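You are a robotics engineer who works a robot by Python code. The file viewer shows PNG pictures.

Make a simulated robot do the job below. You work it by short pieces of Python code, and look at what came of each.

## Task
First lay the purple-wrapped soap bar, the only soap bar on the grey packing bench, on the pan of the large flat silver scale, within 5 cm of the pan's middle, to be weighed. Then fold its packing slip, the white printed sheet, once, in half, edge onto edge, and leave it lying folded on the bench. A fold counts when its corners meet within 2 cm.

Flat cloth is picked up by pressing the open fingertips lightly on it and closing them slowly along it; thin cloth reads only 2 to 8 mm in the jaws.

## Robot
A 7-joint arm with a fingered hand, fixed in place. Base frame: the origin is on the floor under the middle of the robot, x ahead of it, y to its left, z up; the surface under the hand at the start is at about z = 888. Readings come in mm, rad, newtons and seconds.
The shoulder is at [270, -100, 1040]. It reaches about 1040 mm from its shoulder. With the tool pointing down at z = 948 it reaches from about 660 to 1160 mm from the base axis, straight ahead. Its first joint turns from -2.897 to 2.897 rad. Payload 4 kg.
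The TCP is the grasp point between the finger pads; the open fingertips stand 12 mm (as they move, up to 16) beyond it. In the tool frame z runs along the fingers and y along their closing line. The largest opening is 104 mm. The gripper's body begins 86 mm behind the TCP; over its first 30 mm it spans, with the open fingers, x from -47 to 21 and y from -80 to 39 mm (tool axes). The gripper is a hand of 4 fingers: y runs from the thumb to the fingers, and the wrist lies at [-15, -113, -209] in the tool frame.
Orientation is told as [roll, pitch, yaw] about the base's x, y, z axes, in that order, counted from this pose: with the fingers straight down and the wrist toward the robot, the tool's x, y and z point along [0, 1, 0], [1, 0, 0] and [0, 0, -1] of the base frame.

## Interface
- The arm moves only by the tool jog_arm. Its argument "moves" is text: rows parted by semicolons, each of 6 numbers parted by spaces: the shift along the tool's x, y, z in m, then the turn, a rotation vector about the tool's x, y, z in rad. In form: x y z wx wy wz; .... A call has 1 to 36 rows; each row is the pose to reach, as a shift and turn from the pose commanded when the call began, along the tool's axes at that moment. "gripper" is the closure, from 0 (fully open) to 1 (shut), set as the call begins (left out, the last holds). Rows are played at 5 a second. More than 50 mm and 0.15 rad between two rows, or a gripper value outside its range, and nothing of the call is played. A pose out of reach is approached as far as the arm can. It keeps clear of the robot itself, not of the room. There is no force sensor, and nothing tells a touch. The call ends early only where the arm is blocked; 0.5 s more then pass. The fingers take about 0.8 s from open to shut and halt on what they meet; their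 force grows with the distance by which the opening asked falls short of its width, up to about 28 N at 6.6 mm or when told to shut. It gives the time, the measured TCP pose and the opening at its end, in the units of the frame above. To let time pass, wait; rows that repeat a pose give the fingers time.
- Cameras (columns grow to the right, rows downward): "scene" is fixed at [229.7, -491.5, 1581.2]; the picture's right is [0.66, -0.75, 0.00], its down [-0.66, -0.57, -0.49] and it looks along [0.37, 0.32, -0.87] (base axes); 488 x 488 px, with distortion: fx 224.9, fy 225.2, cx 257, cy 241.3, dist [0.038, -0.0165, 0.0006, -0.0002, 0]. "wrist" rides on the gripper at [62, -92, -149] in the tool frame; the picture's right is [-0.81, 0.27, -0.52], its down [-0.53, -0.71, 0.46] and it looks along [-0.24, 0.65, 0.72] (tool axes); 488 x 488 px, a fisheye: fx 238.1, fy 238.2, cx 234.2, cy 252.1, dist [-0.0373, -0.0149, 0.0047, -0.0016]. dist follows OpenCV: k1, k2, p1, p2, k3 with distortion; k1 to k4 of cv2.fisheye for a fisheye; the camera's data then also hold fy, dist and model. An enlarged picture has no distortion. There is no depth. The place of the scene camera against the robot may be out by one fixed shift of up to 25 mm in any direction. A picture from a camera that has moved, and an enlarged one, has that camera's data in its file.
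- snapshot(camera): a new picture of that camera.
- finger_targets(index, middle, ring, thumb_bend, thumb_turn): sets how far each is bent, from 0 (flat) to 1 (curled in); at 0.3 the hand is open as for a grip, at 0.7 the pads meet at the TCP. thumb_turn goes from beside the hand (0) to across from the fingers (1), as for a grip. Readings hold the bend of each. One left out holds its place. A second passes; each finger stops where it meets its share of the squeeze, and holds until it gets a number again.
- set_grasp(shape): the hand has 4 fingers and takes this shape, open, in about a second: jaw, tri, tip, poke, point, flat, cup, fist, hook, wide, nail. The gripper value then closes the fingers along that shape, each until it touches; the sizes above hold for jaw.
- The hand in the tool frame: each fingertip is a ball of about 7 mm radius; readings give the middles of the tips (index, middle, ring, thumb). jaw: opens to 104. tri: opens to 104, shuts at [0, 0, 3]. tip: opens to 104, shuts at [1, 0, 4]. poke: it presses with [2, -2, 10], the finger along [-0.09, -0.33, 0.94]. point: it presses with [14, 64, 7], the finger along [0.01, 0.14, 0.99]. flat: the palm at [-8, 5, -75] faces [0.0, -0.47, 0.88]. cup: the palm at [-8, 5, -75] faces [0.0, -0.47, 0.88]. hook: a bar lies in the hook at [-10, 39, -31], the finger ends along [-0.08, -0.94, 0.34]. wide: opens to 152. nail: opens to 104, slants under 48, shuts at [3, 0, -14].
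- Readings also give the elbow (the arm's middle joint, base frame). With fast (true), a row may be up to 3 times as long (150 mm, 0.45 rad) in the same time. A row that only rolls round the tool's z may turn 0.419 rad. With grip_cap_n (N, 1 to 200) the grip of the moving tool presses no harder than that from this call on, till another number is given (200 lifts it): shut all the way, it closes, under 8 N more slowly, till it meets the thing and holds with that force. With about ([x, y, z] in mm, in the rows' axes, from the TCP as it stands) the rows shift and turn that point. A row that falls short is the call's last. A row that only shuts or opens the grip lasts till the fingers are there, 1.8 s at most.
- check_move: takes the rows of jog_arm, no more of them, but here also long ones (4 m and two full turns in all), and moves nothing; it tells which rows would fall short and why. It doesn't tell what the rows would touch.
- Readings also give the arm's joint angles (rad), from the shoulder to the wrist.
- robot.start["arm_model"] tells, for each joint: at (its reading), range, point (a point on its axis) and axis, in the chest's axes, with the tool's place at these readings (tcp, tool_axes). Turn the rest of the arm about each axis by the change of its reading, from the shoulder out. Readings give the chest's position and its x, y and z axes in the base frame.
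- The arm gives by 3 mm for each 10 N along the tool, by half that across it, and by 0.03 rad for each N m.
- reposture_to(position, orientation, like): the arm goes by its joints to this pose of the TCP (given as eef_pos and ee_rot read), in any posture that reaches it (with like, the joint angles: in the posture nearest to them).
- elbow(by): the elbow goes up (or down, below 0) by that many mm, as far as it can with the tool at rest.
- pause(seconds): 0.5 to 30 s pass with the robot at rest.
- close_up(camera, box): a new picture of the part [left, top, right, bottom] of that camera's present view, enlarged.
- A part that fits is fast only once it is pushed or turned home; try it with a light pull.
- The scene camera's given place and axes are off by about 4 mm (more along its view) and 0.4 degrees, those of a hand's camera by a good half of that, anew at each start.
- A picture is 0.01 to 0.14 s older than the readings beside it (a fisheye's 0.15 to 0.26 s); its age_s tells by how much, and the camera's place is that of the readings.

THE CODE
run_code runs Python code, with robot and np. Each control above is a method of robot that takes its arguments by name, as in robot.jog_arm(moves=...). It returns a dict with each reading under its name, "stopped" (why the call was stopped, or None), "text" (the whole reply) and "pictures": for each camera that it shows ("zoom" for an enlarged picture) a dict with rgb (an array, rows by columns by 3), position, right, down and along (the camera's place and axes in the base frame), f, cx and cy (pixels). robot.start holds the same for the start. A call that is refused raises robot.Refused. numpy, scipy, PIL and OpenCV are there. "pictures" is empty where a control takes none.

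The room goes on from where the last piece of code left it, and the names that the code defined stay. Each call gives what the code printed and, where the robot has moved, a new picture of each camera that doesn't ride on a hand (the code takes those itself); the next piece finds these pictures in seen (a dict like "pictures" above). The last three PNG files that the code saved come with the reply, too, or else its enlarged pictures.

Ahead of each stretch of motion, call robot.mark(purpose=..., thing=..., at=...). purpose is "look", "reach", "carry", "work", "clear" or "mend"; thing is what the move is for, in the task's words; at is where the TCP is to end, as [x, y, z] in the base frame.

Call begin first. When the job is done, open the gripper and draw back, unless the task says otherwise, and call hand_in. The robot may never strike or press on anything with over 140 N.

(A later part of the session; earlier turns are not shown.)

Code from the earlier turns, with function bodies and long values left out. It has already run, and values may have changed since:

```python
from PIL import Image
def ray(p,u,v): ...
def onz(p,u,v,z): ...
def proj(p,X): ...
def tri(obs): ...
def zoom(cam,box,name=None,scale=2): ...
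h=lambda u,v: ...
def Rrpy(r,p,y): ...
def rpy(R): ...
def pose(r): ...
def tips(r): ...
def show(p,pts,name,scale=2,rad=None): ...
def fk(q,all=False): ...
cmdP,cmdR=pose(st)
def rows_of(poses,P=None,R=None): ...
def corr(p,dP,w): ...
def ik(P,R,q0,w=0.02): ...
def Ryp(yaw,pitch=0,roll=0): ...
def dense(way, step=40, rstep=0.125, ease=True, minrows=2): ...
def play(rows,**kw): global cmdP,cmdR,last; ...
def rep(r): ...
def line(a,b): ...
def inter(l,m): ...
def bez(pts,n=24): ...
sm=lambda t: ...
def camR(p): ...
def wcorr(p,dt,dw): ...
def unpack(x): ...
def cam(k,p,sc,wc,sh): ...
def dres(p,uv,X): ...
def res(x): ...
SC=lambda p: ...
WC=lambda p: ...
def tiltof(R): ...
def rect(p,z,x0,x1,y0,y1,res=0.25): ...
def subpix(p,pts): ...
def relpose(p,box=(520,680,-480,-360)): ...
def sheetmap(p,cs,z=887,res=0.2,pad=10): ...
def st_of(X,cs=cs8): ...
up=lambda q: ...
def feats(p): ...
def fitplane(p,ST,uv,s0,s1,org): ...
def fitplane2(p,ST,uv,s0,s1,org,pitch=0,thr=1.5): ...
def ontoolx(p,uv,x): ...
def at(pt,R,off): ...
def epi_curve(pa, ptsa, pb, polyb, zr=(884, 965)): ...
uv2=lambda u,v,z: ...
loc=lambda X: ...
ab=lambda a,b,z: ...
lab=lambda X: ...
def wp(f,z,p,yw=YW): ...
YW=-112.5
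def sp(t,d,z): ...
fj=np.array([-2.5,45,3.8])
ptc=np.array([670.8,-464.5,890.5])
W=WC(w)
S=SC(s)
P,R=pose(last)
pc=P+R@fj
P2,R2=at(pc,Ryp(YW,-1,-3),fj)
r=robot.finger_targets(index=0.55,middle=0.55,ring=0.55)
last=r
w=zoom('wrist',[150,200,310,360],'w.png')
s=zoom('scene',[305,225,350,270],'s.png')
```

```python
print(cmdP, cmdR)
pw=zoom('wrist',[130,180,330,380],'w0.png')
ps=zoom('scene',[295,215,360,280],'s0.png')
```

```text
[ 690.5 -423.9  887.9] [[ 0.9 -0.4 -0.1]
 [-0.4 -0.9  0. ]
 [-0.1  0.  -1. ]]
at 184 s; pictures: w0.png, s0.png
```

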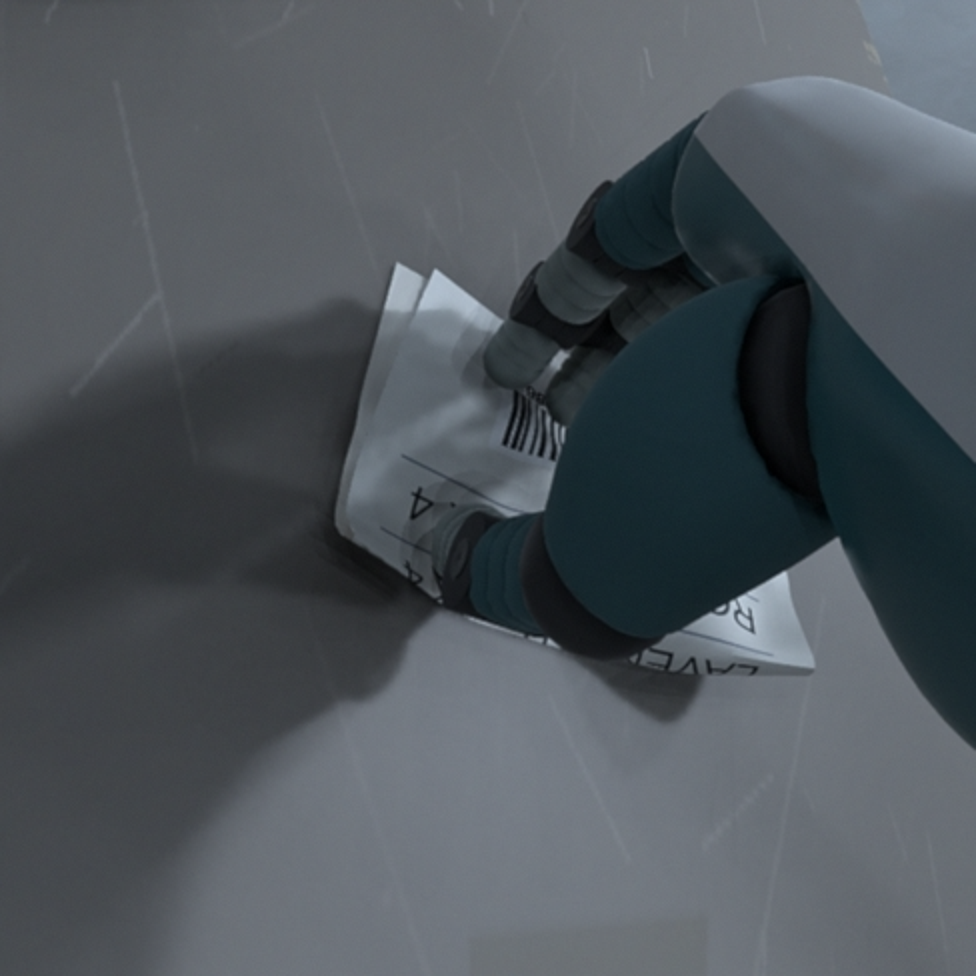

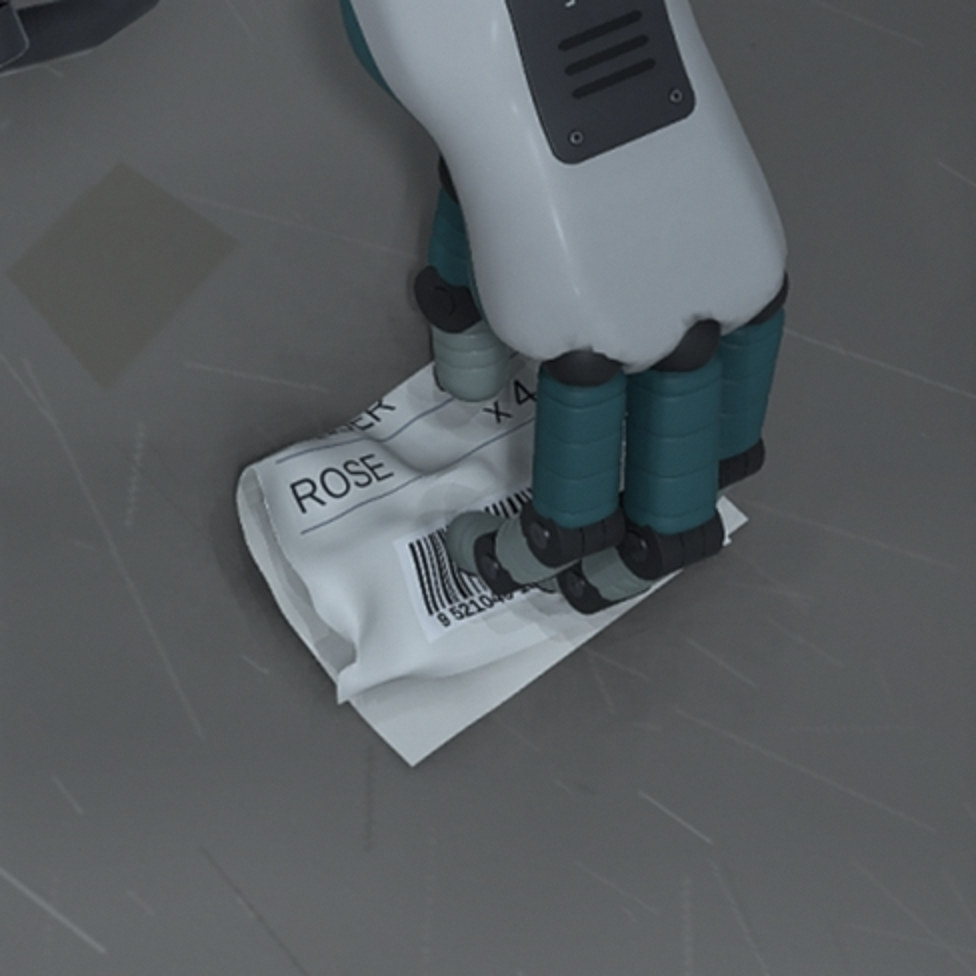

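```python
R=Ryp(-110,0,-3); fy=Ryp(-112.5)[:,1]
P0=np.array([690.5,-425.0,0])
way=[(P0+[0,0,902],cmdR),(P0-fy*6+[0,0,924],cmdR),(P0-fy*20+[0,0,942],R),(P0-fy*24+[0,0,972],R)]
robot.mark(purpose='mend',thing='packing slip',at=[float(x) for x in way[-1][0]])
r=play(dense(way,step=16)); rep(r)
pw=zoom('wrist',[130,180,330,380]); pw=zoom('wrist',[140,170,320,350],'w0.png')
ps=zoom('scene',[305,222,355,272],'s0.png')
```

```text
t 185.6 pos [ 699.3 -400.9  973.3] err [-0.4  1.9  1.3] rot err deg [-0.1 -0.2 -0. ] w 29.2 bend [0.52, 0.5, 0.55, 0.66, 1.0] 
 tips [[6.3, 31.1, 4.0], [-10.9, 33.5, 4.4], [-27.9, 26.7, -0.3], [0.3, -13.5, 3.0]] 
 q [-1.983, -0.614, -2.117, 1.941, -1.182, 1.388, 2.302] elbow [403.4, -322.4, 1375.1]
at 186 s; pictures: scene, w0.png, s0.png
```

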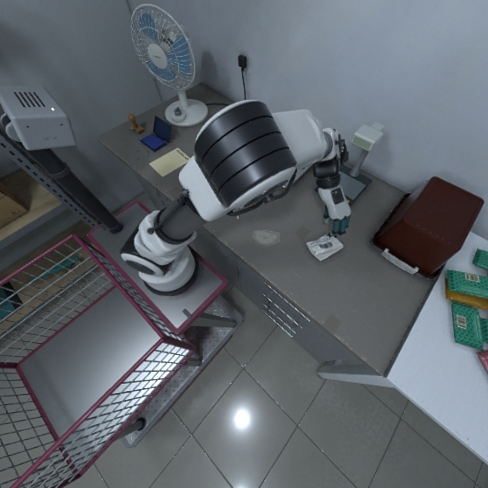

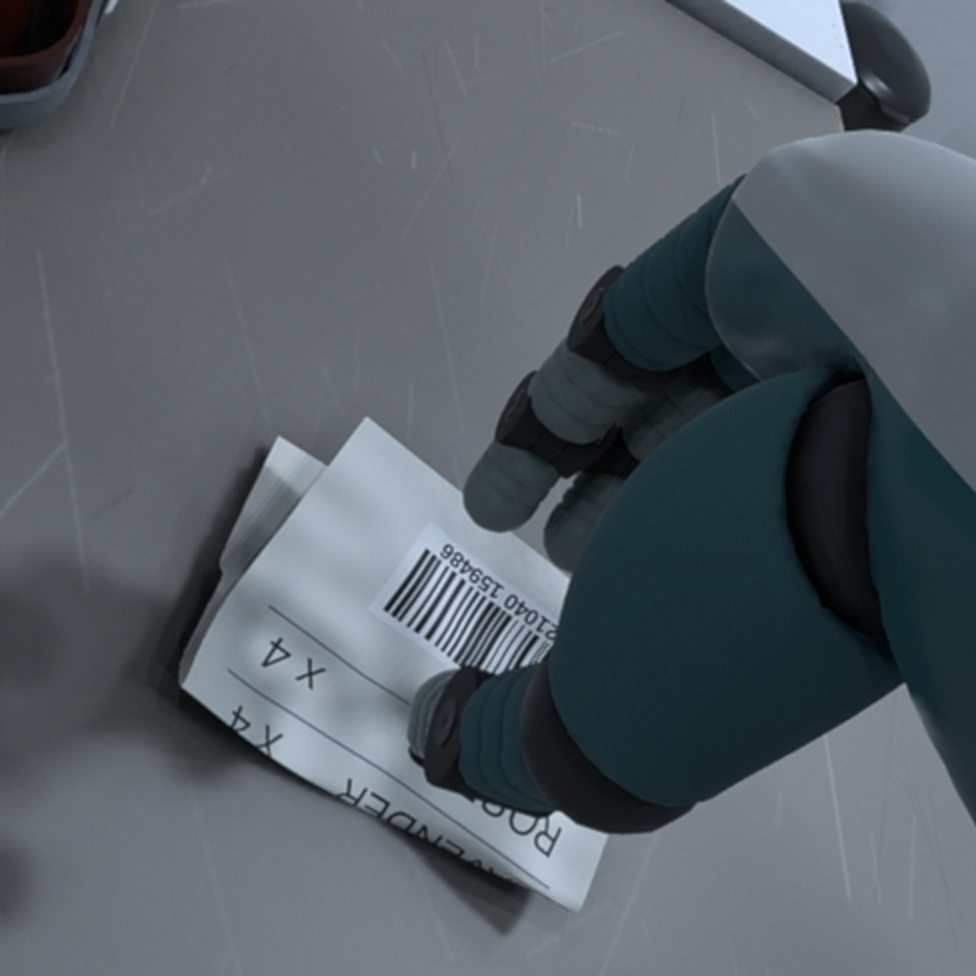

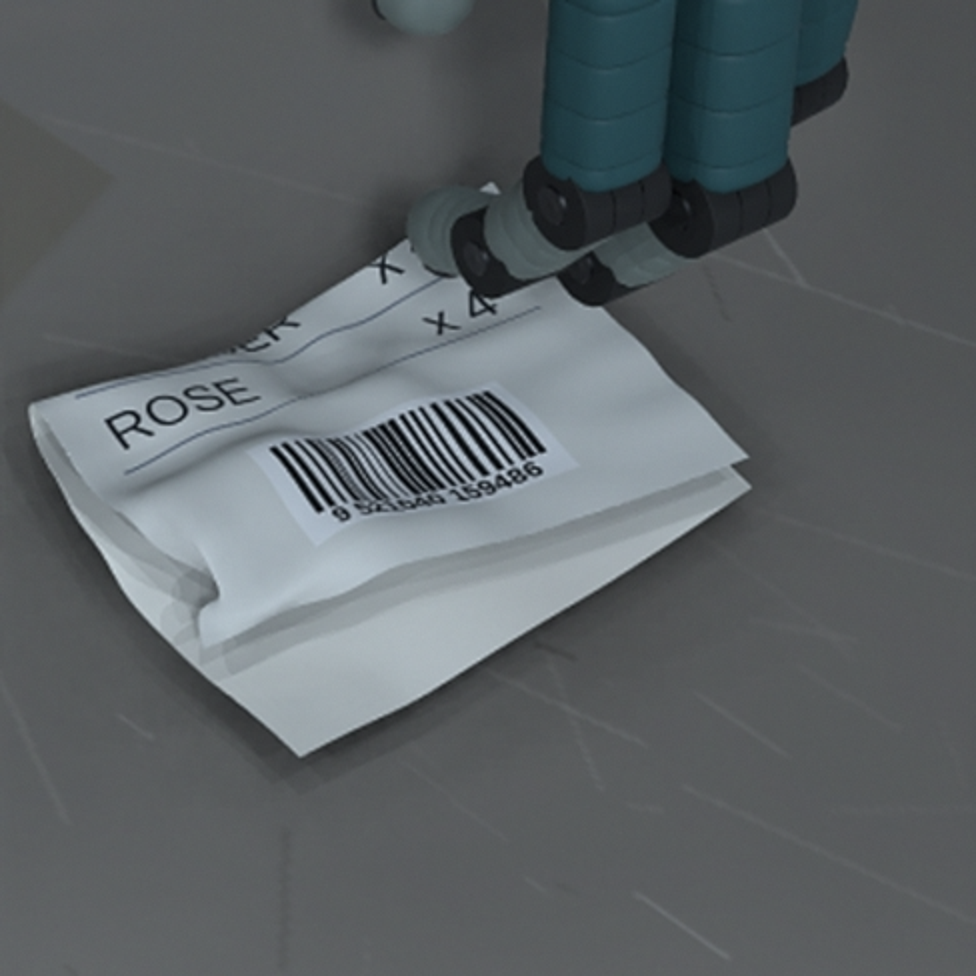

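```python
pwA,psA=pw,ps
for n,a,b in [('BR',(366,416),(749,458)),('TR',(278,434),(751,487)),('spineL',(580,911),(32,408)),('spineR',(180,684),(492,182)),
              ('line2R',(269,605),(540,308)),('line1L',(550,888),(75,398)),('barR-bot',(427,548),(545,449)),('barR-top',(385,608),(497,392))]:
    X,e=tri([(pw,*h(*a)),(ps,*h(*b))]);print(n,X,np.round(e,1))
for z in (887,892,897,902,907):
    print(z,'TL',onz(ps,*h(301,756),z),'BL',onz(ps,*h(203,650),z))
full=robot.snapshot(camera='wrist')['pictures']['wrist']
Image.fromarray(full['rgb']).resize((976,976),Image.BICUBIC).save('wf.png')
p2=zoom('scene',[305,240,330,265],'s1.png')
```

```text
BR [ 696.  -474.7  912.1] [3.1 3.1]
TR [ 707.8 -477.6  888.3] [3.5 3.5]
spineL [ 628.9 -373.6  898.8] [2.7 2.7]
spineR [ 725.8 -409.4  896.3] [3.1 3.1]
line2R [ 708.7 -430.2  896.2] [3.1 3.1]
line1L [ 636.3 -378.   897.7] [2.7 2.7]
barR-bot [ 676.5 -447.2  908.3] [3.2 3.2]
barR-top [ 684.  -433.6  902.6] [2.3 2.3]
887 TL [ 609.  -443.5  887. ] BL [ 614.9 -419.3  887. ]
892 TL [ 606.3 -443.8  892. ] BL [ 612.1 -419.8  892. ]
897 TL [ 603.6 -444.2  897. ] BL [ 609.4 -420.4  897. ]
902 TL [ 600.8 -444.5  902. ] BL [ 606.6 -420.9  902. ]
907 TL [ 598.1 -444.8  907. ] BL [ 603.8 -421.4  907. ]
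at 186 s; pictures: wf.png, s1.png
```

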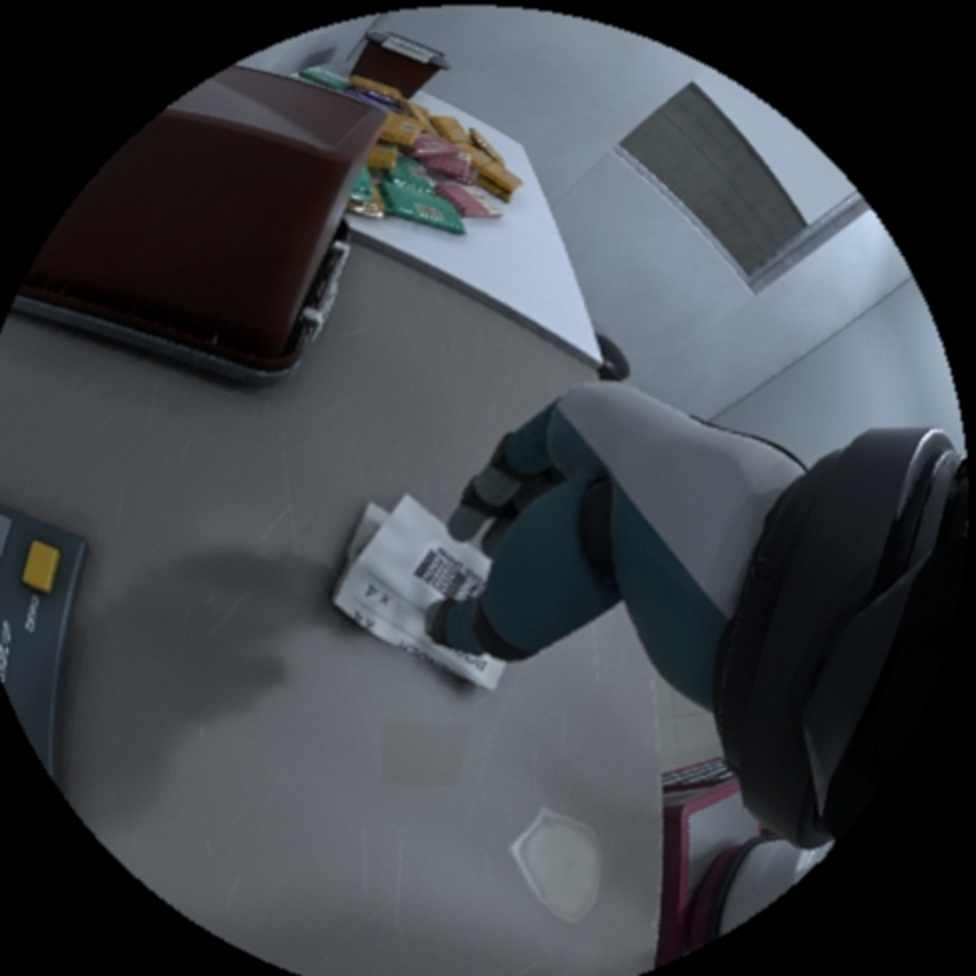

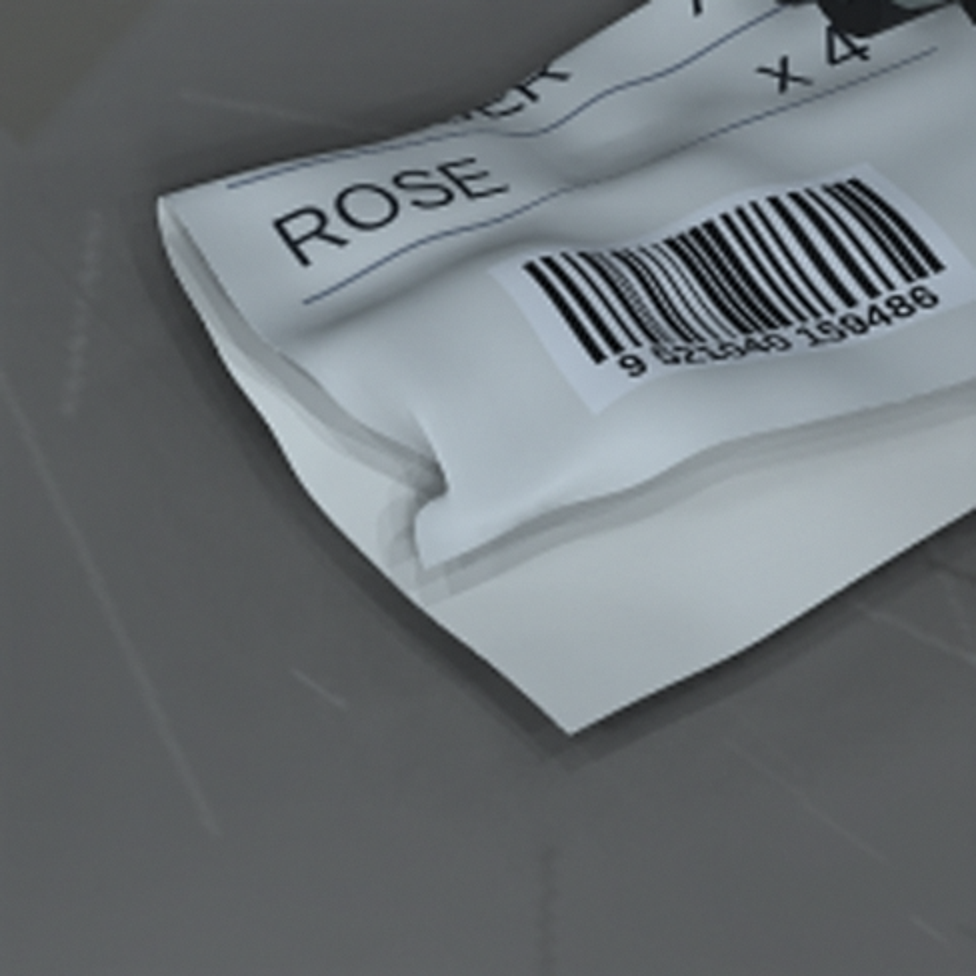

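```python
TL=np.array([605.5,-444.,0]);TR=np.array([707.8,-477.6,0])
et=(TR-TL)/np.linalg.norm(TR-TL); ed=np.array([et[1],-et[0],0]); print(et,ed)
YW=np.degrees(np.arctan2(ed[1],ed[0])); print(YW)
R=Ryp(YW,1,-1.5)
pin=TL+et*21-ed*7
off=np.array([-2.5,5.5,4.0])
Ph,_=at(pin+[0,0,914],R,off)
robot.mark(purpose='mend',thing='packing slip',at=[float(x) for x in Ph-[0,0,20]])
r=robot.finger_targets(index=0.72,middle=0.72,ring=0.72,thumb_bend=0.28,thumb_turn=1.0); rep(r)
r=play(dense([(Ph+[12,8,30],R),(Ph,R)],step=28)); rep(r); print(tips(r))
pw=zoom('wrist',[130,180,330,380]); pw=zoom('wrist',[130,190,330,390],'w0.png')
ps=zoom('scene',[300,222,350,272],'s0.png')
```

```text
[ 1.  -0.3  0. ] [-0.3 -1.   0. ]
-108.18254614063288
t 186.8 pos [ 699.4 -401.2  973.1] err [-0.3  1.6  1.1] rot err deg [-0.1 -0.2  0. ] w 51.3 bend [0.71, 0.71, 0.72, 0.3, 0.97] 
 tips [[5.8, 5.1, 1.9], [-10.1, 5.0, 2.0], [-27.2, 3.4, -3.1], [0.8, -60.8, 1.2]] 
 q [-1.983, -0.616, -2.117, 1.941, -1.182, 1.388, 2.302] elbow [403.4, -322.4, 1375.1]
t 188.4 pos [ 631.1 -437.7  918.9] err [-0.7  1.9  0.9] rot err deg [-0.  -0.2  0.1] w 48.6 bend [0.72, 0.72, 0.72, 0.3, 0.97] 
 tips [[5.5, 2.0, 1.2], [-9.8, 3.2, 0.6], [-27.2, 3.4, -3.1], [0.8, -60.8, 1.2]] 
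 q [-1.82, -0.599, -2.155, 2.14, -1.328, 1.182, 2.363] elbow [367.0, -339.9, 1379.6]
[[ 635.7 -441.3  917.5]
 [ 620.8 -437.7  918.5]
 [ 604.2 -432.6  922.5]
 [ 650.7 -380.1  918.8]]
at 189 s; pictures: scene, w0.png, s0.png
```

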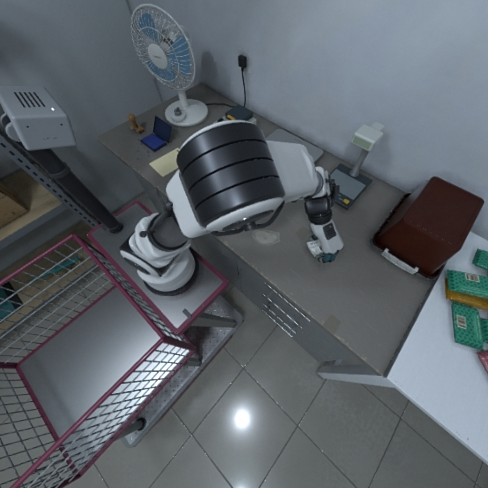

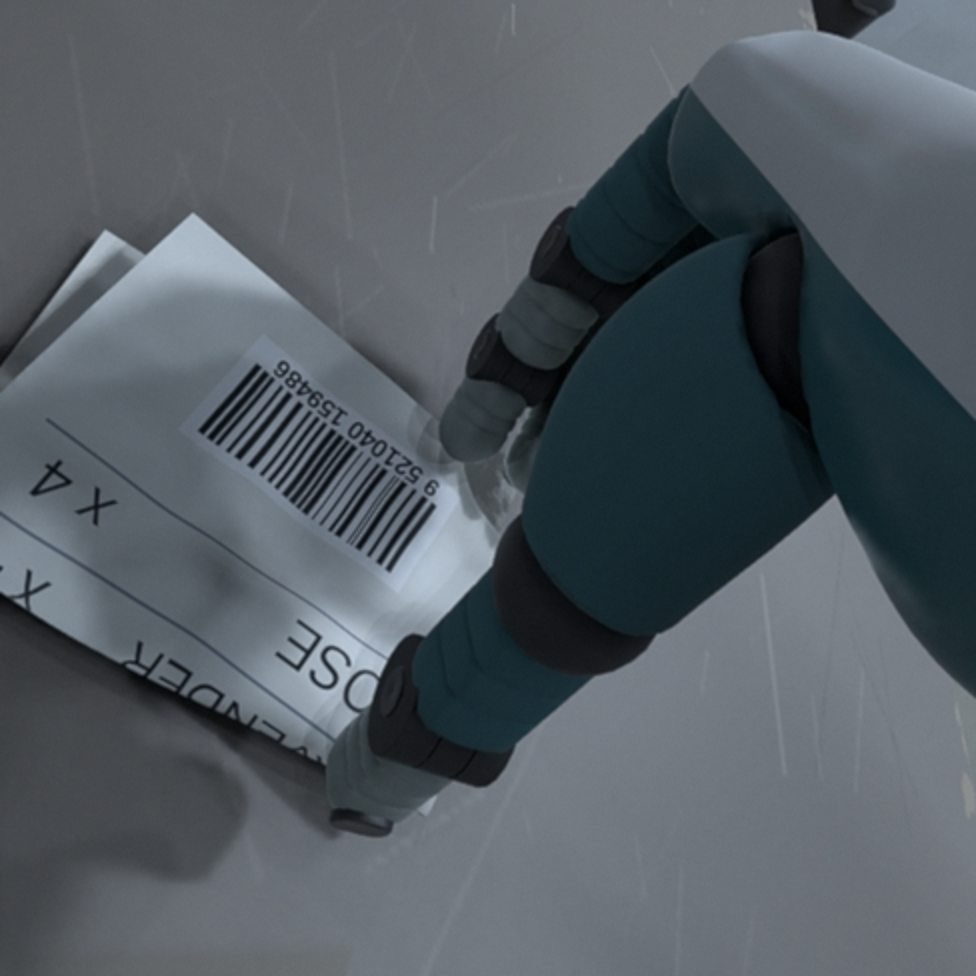

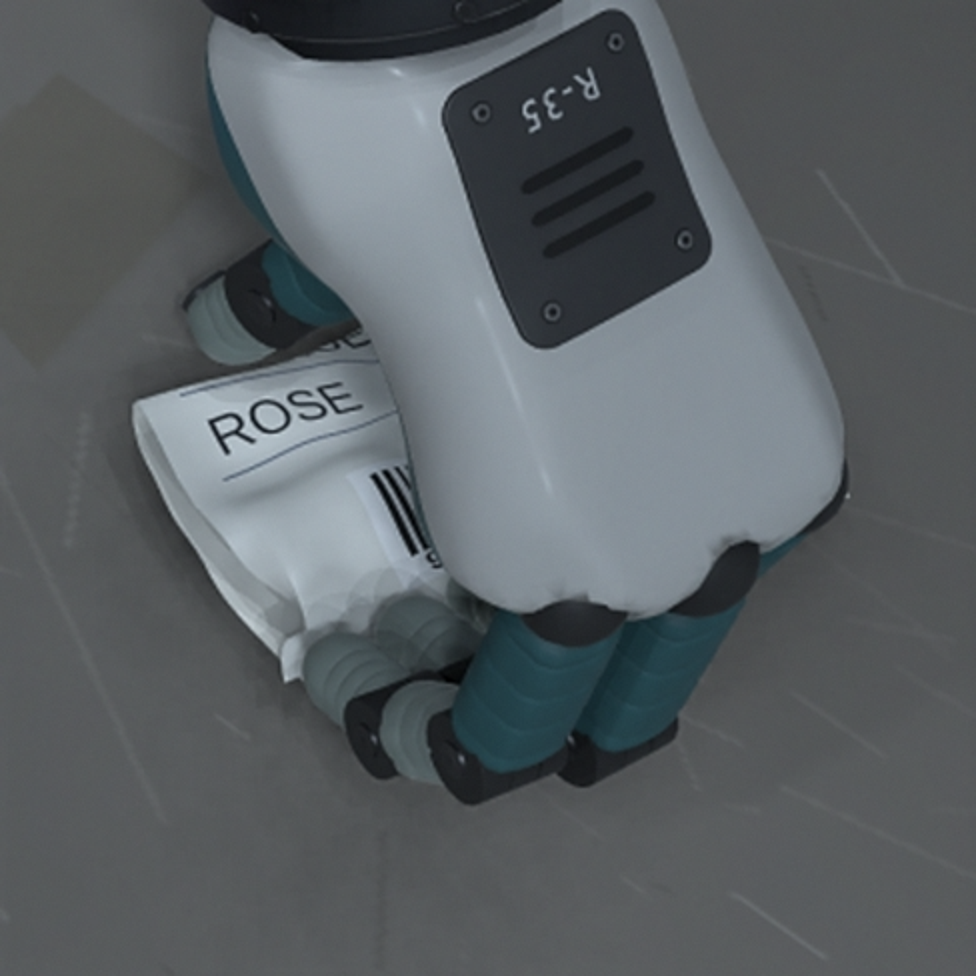

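```python
pwB,psB=pw,ps
for n,a,b in [('barL-top',(392,570),(372,477)),('barL-bot',(433,505),(413,557)),('spineL',(430,815),(133,405))]:
    X,e=tri([(pw,*h(*a)),(ps,*h(*b))]);print(n,X,np.round(e,1))
for n,a,b in [('BR',(193,213),(366,416)),('TR',(105,231),(278,434)),('barRbot',(258,364),(427,548)),('line2R',(48,420),(269,605))]:
    X,e=tri([(pw,*h(*a)),(pwA,*h(*b))]);print(n,X,np.round(e,1))
for z in (896,900,904,908,912,916):
    print(z,'BL now',onz(ps,*h(287,683),z),'before',onz(psA,*h(203,650),z),'barLbot before',onz(psA,*h(320,512),z))
T=tips(last)
for t in T: print(np.array(proj(ps,t))*2,np.array(proj(pw,t))*2)
p2=zoom('scene',[306,244,330,268],'s1.png')
p3=zoom('wrist',[205,255,265,315],'w1.png')
```

```text
barL-top [ 644.6 -414.6  901.5] [3.4 3.4]
barL-bot [ 636.5 -428.8  901.3] [3.7 3.7]
spineL [ 630.9 -373.9  896.7] [3.2 3.2]
BR [ 699.6 -473.5  917. ] [0.9 0.9]
TR [ 712.  -476.   895.9] [0.3 0.3]
barRbot [ 682.6 -445.5  917.4] [0.1 0.1]
line2R [ 712.  -431.9  901.8] [1.1 1.1]
896 BL now [ 603.2 -422.1  896. ] before [ 609.9 -420.2  896. ] barLbot before [ 645.9 -420.6  896. ]
900 BL now [ 601.  -422.5  900. ] before [ 607.7 -420.7  900. ] barLbot before [ 643.5 -421.   900. ]
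904 BL now [ 598.8 -422.9  904. ] before [ 605.5 -421.1  904. ] barLbot before [ 641.1 -421.4  904. ]
908 BL now [ 596.6 -423.3  908. ] before [ 603.3 -421.5  908. ] barLbot before [ 638.6 -421.8  908. ]
912 BL now [ 594.4 -423.7  912. ] before [ 601.  -421.9  912. ] barLbot before [ 636.2 -422.3  912. ]
916 BL now [ 592.3 -424.1  916. ] before [ 598.8 -422.3  916. ] barLbot before [ 633.8 -422.7  916. ]
[[518.5 564. ]] [[481.9 442.1]]
[[453.4 608.6]] [[546.4 473. ]]
[[378.7 646.8]] [[624.  507.4]]
[[268.4 297.3]] [[388.  786.1]]
at 189 s; pictures: s1.png, w1.png
```

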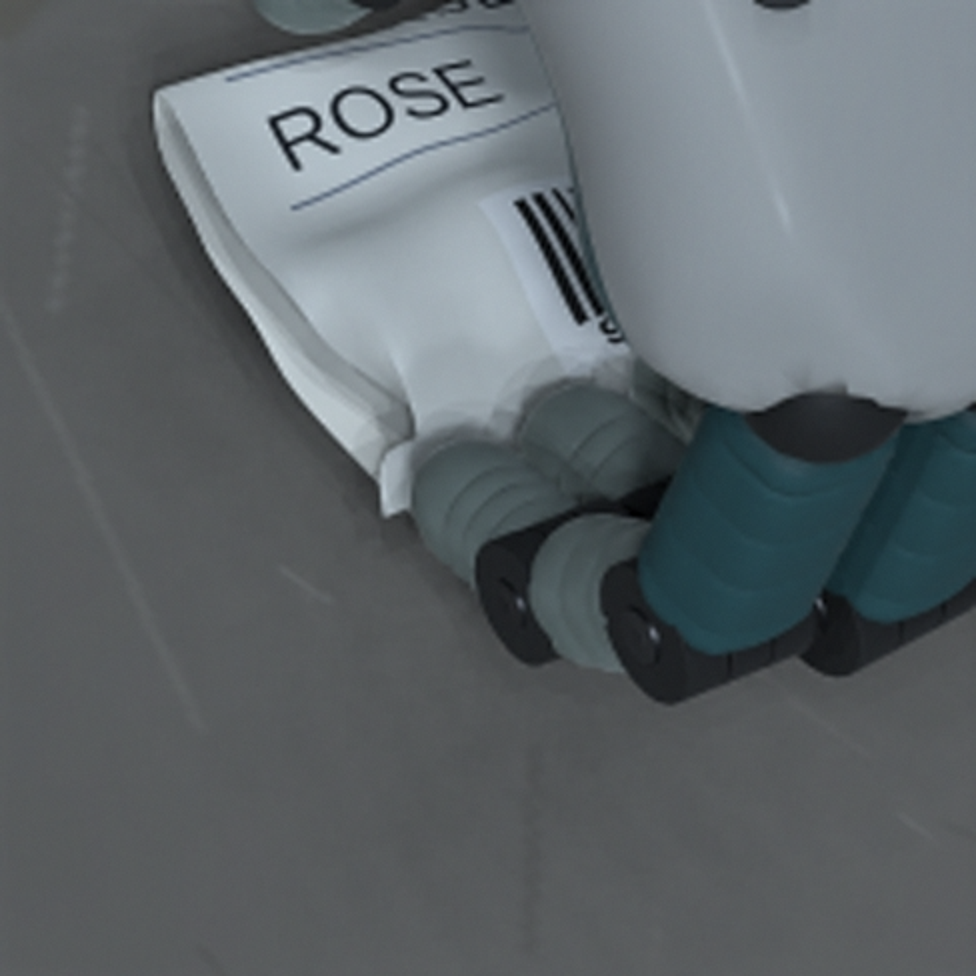

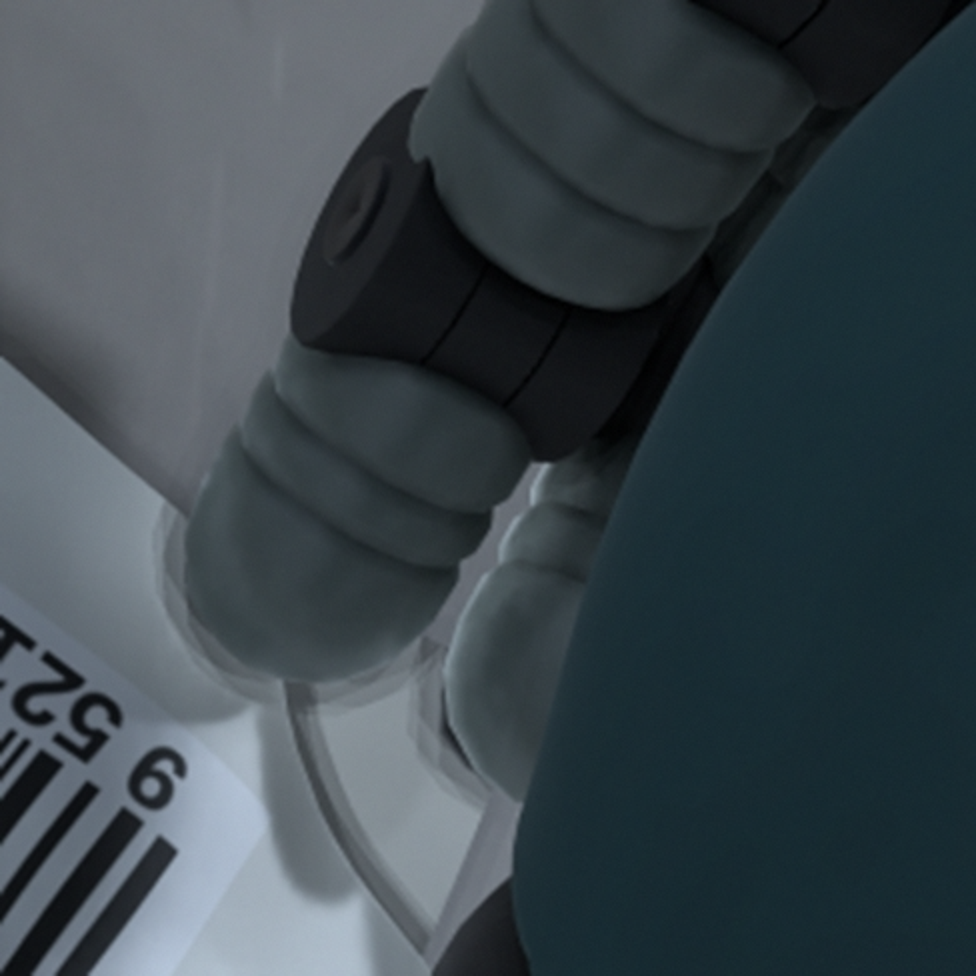

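```python
a_,b_=WC(pwA),SC(psA)
for n,a,b in [('BR',(366,416),(749,458)),('TR',(278,434),(751,487)),('spineL',(580,911),(32,408)),('spineR',(180,684),(492,182)),
              ('line2R',(269,605),(540,308)),('line1L',(550,888),(75,398)),('barR-bot',(427,548),(545,449))]:
    X,e=tri([(a_,*h(*a)),(b_,*h(*b))]);print(n,X,np.round(e,1))
for z in (887,892,897,902,907,912):
    print(z,'TL',onz(b_,*h(301,756),z),'BL',onz(b_,*h(203,650),z),'edge t30',onz(b_,*h(385,572),z))
for n,a,b in [('barL-top',(392,570),(372,477)),('barL-bot',(433,505),(413,557)),('spineL',(430,815),(133,405))]:
    X,e=tri([(WC(pwB),*h(*a)),(SC(psB),*h(*b))]);print(n,X,np.round(e,1))
for t in T: print(t,np.array(proj(SC(psB),t))*2,np.array(proj(WC(pwB),t))*2)
```

```text
BR [ 697.7 -472.3  917.6] [0.1 0.1]
TR [ 709.3 -475.1  894.3] [0.2 0.2]
spineL [ 632.4 -373.4  905.3] [0.6 0.6]
spineR [ 726.7 -408.2  902.5] [0.1 0.1]
line2R [ 710.1 -428.6  902.3] [0.1 0.1]
line1L [ 639.6 -377.7  904.3] [0.6 0.6]
barR-bot [ 678.7 -445.3  914.1] [0.1 0.1]
887 TL [ 618.1 -444.4  887. ] BL [ 623.7 -420.6  887. ] edge t30 [ 657.3 -435.8  887. ]
892 TL [ 615.4 -444.8  892. ] BL [ 620.9 -421.1  892. ] edge t30 [ 654.3 -436.2  892. ]
897 TL [ 612.6 -445.1  897. ] BL [ 618.2 -421.6  897. ] edge t30 [ 651.2 -436.6  897. ]
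902 TL [ 609.9 -445.5  902. ] BL [ 615.4 -422.2  902. ] edge t30 [ 648.2 -437.   902. ]
907 TL [ 607.2 -445.8  907. ] BL [ 612.6 -422.7  907. ] edge t30 [ 645.2 -437.4  907. ]
912 TL [ 604.4 -446.2  912. ] BL [ 609.8 -423.2  912. ] edge t30 [ 642.2 -437.8  912. ]
barL-top [ 646.9 -413.7  909.1] [0.2 0.2]
barL-bot [ 639.  -427.5  908.6] [0.3 0.3]
spineL [ 633.7 -374.4  905. ] [0.3 0.3]
[ 635.7 -441.3  917.5] [[486.6 594.9]] [[473.2 430.9]]
[ 620.8 -437.7  918.5] [[419.6 640.1]] [[537.6 462. ]]
[ 604.2 -432.6  922.5] [[342.8 678.8]] [[615.1 496.5]]
[ 650.7 -380.1  918.8] [[234.8 320.9]] [[377.2 770.7]]
at 189 s; pictures: none, as the robot has not moved
```

```python
TL=np.array([612.5,-445.7,0]);TR=np.array([709.5,-475.3,0])
et=(TR-TL)/np.linalg.norm(TR-TL); ed=np.array([et[1],-et[0],0])
R=Ryp(YW,3.5,-1)
off=np.array([-2.2,2.6,0.9]); bias=np.array([-0.7,1.7,1.0])
pin=TL+et*18-ed*5.5-bias
way=[at(pin+ed*1.5+[0,0,914],R,off),at(pin+ed*1+[0,0,904],R,off),at(pin+[0,0,892],R,off)]
r=play(dense(way,step=9,minrows=4)); rep(r); print(tips(r))
pw=zoom('wrist',[110,190,310,390]); pw=zoom('wrist',[110,190,310,390],'w0.png')
ps=zoom('scene',[300,230,340,270],'s0.png')
```

```text
t 190.2 pos [ 635.  -445.7  895.5] err [ 0.1 -0.   3.5] rot err deg [-0.2 -0.2 -0. ] w 47.3 bend [0.73, 0.72, 0.72, 0.3, 0.97] 
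 tips [[6.0, 1.6, 0.7], [-9.8, 3.2, 0.6], [-27.2, 3.4, -3.1], [0.8, -60.8, 1.2]] 
 q [-1.82, -0.644, -2.189, 2.129, -1.356, 1.134, 2.372] elbow [371.5, -355.6, 1364.8]
[[ 640.2 -449.   894.6]
 [ 624.7 -445.7  894.8]
 [ 608.1 -440.6  898.8]
 [ 654.7 -388.2  897.8]]
at 190 s; pictures: scene, w0.png, s0.png
```

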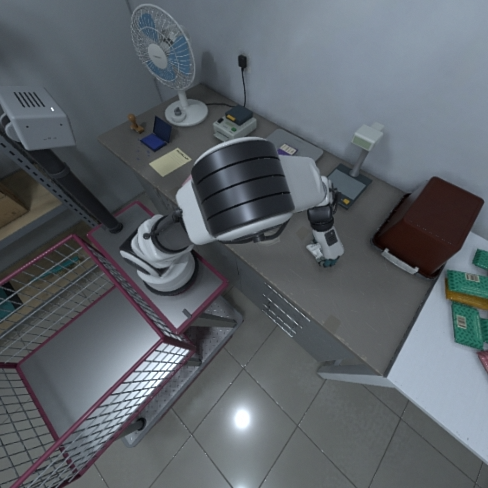

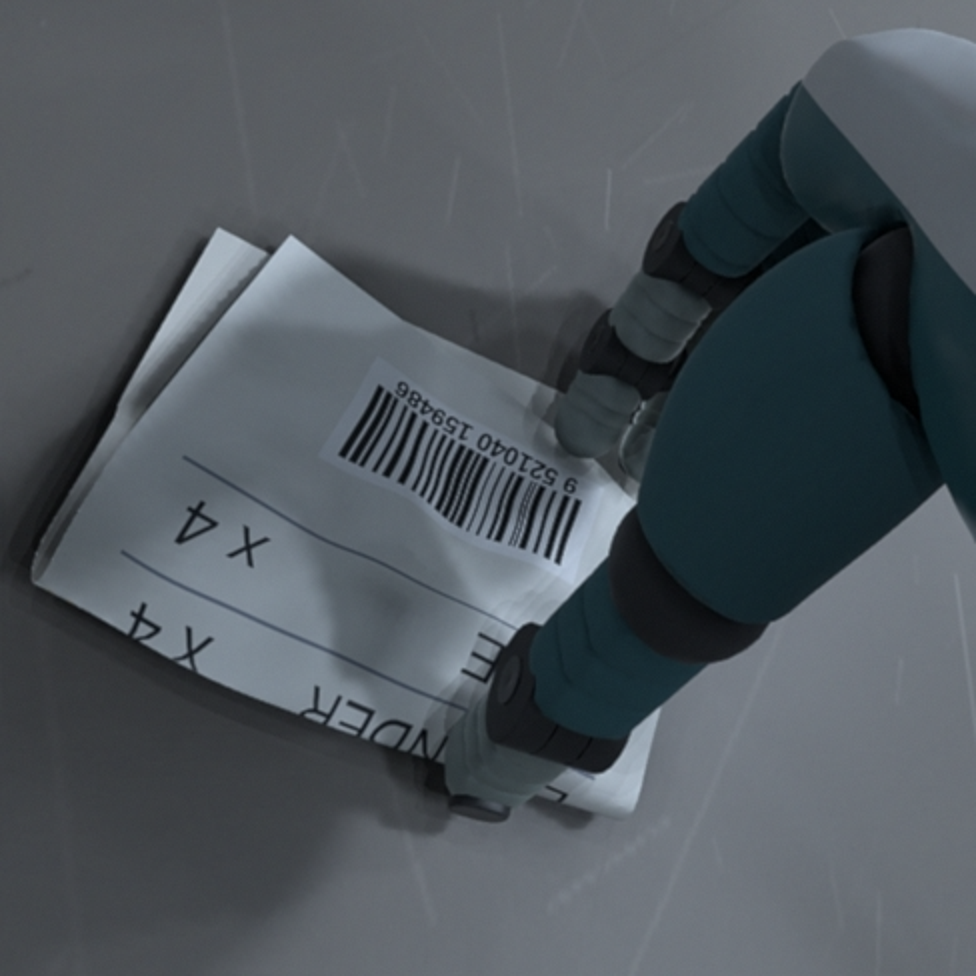

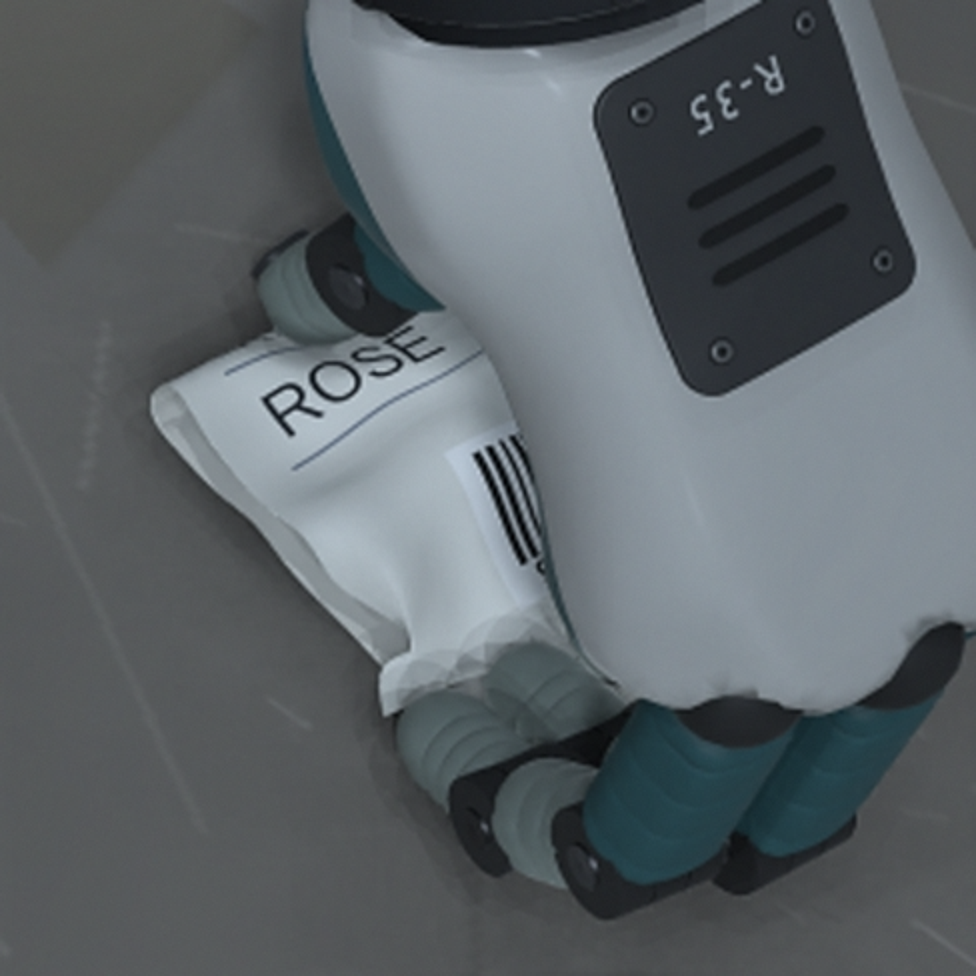

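```python
pwC,psC=pw,ps
p3=zoom('wrist',[205,250,255,300],'w1.png')
p2=zoom('scene',[312,252,328,268],'s1.png')
for n,a,b in [('barL-top',(560,563),(477,455)),('barL-bot',(578,500),(525,563)),('spineL',(630,812),(160,392))]:
    X,e=tri([(WC(pwC),*h(*a)),(SC(psC),*h(*b))]);print(n,X,np.round(e,1))
for z in (888,892,896,900): print(z,'TR',onz(WC(pwC),*h(219,228),z),'BR',onz(WC(pwC),*h(291,234),z+15),'BL',onz(SC(psC),*h(384,716),z),'edge',onz(WC(pwC),*h(555,392),z),onz(WC(pwC),*h(405,322),z))
```

```text
barL-top [ 645.2 -418.   901.8] [0.8 0.8]
barL-bot [ 639.3 -431.7  895.6] [0.7 0.7]
spineL [ 626.6 -379.5  898.4] [0.4 0.4]
888 TR [ 714.1 -470.6  888. ] BR [ 703.1 -465.4  903. ] BL [ 611.6 -430.2  888. ] edge [ 642.4 -455.2  888. ] [ 676.6 -461.9  888. ]
892 TR [ 714.2 -468.5  892. ] BR [ 703.6 -463.2  907. ] BL [ 609.5 -430.6  892. ] edge [ 644.3 -453.4  892. ] [ 677.6 -459.9  892. ]
896 TR [ 714.3 -466.4  896. ] BR [ 704. -461.  911.] BL [ 607.3 -430.9  896. ] edge [ 646.1 -451.6  896. ] [ 678.6 -458.   896. ]
900 TR [ 714.5 -464.2  900. ] BR [ 704.4 -458.8  915. ] BL [ 605.2 -431.3  900. ] edge [ 648.  -449.9  900. ] [ 679.7 -456.1  900. ]
at 190 s; pictures: w1.png, s1.png
```

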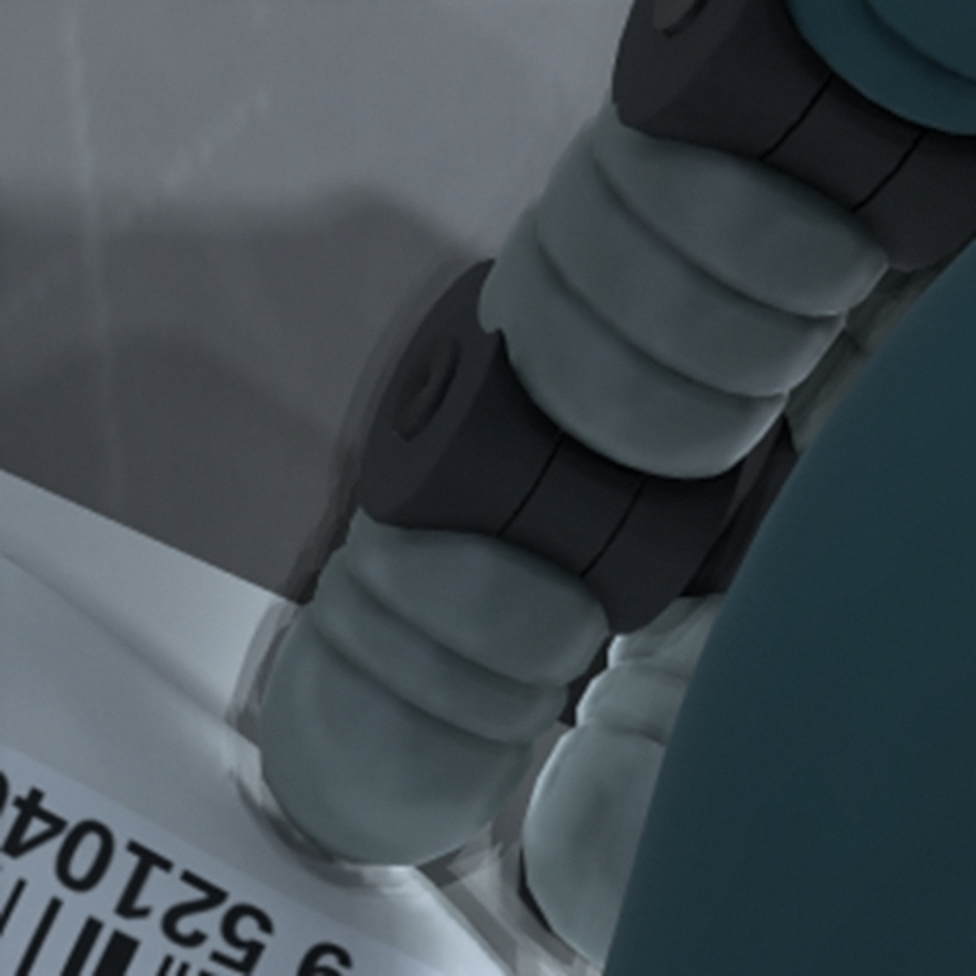

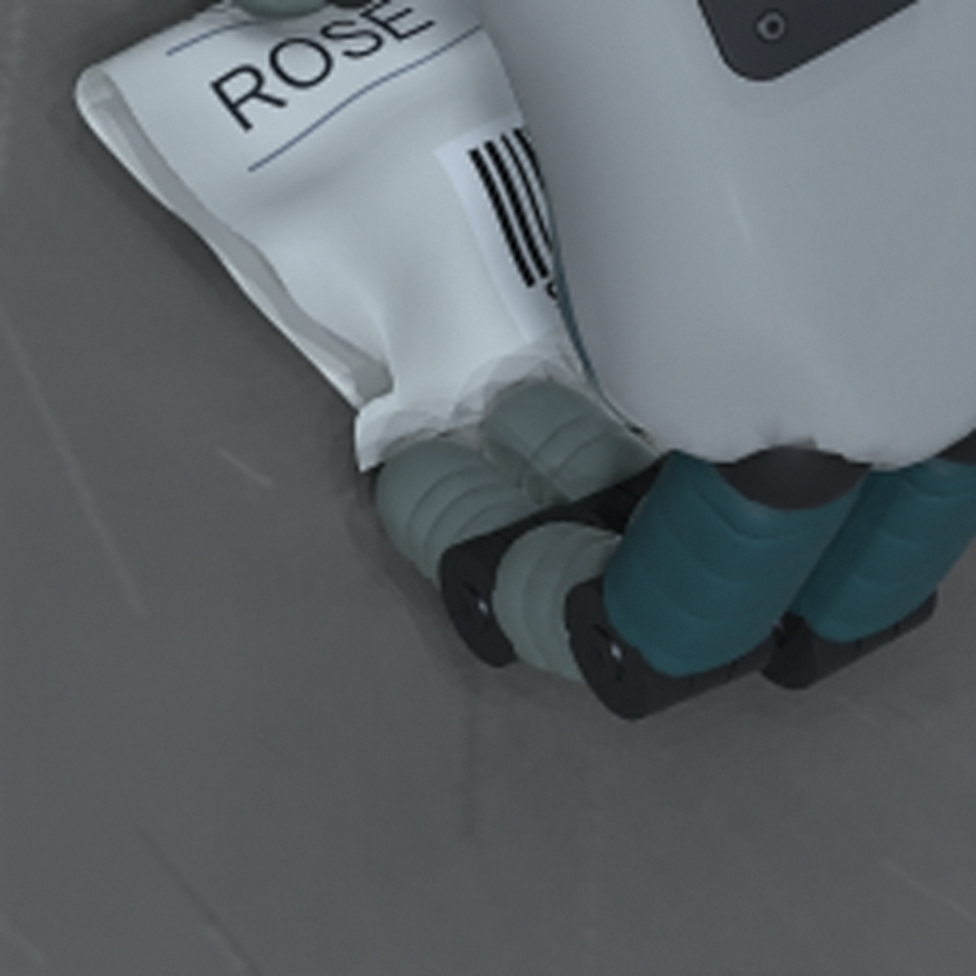

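```python
r=robot.finger_targets(thumb_bend=0.37,thumb_turn=1.0); last=r; rep(r); print(tips(r))
pw=zoom('wrist',[110,190,310,390]); pw=zoom('wrist',[110,190,310,390],'w0.png')
ps=zoom('scene',[300,230,340,270],'s0.png')
```

```text
t 191.6 pos [ 635.1 -445.7  895.8] err [ 0.2 -0.   3.8] rot err deg [-0.2 -0.3 -0.1] w 37.9 bend [0.73, 0.72, 0.72, 0.39, 0.99] 
 tips [[6.0, -0.2, 0.8], [-9.8, 3.2, 0.6], [-27.2, 3.4, -3.1], [-1.1, -52.3, 2.7]] 
 q [-1.82, -0.644, -2.189, 2.129, -1.356, 1.134, 2.37] elbow [371.5, -355.6, 1364.8]
[[ 640.9 -447.3  894.9]
 [ 624.8 -445.6  895.1]
 [ 608.2 -440.6  899. ]
 [ 650.4 -395.6  896.2]]
at 192 s; pictures: scene, w0.png, s0.png
```

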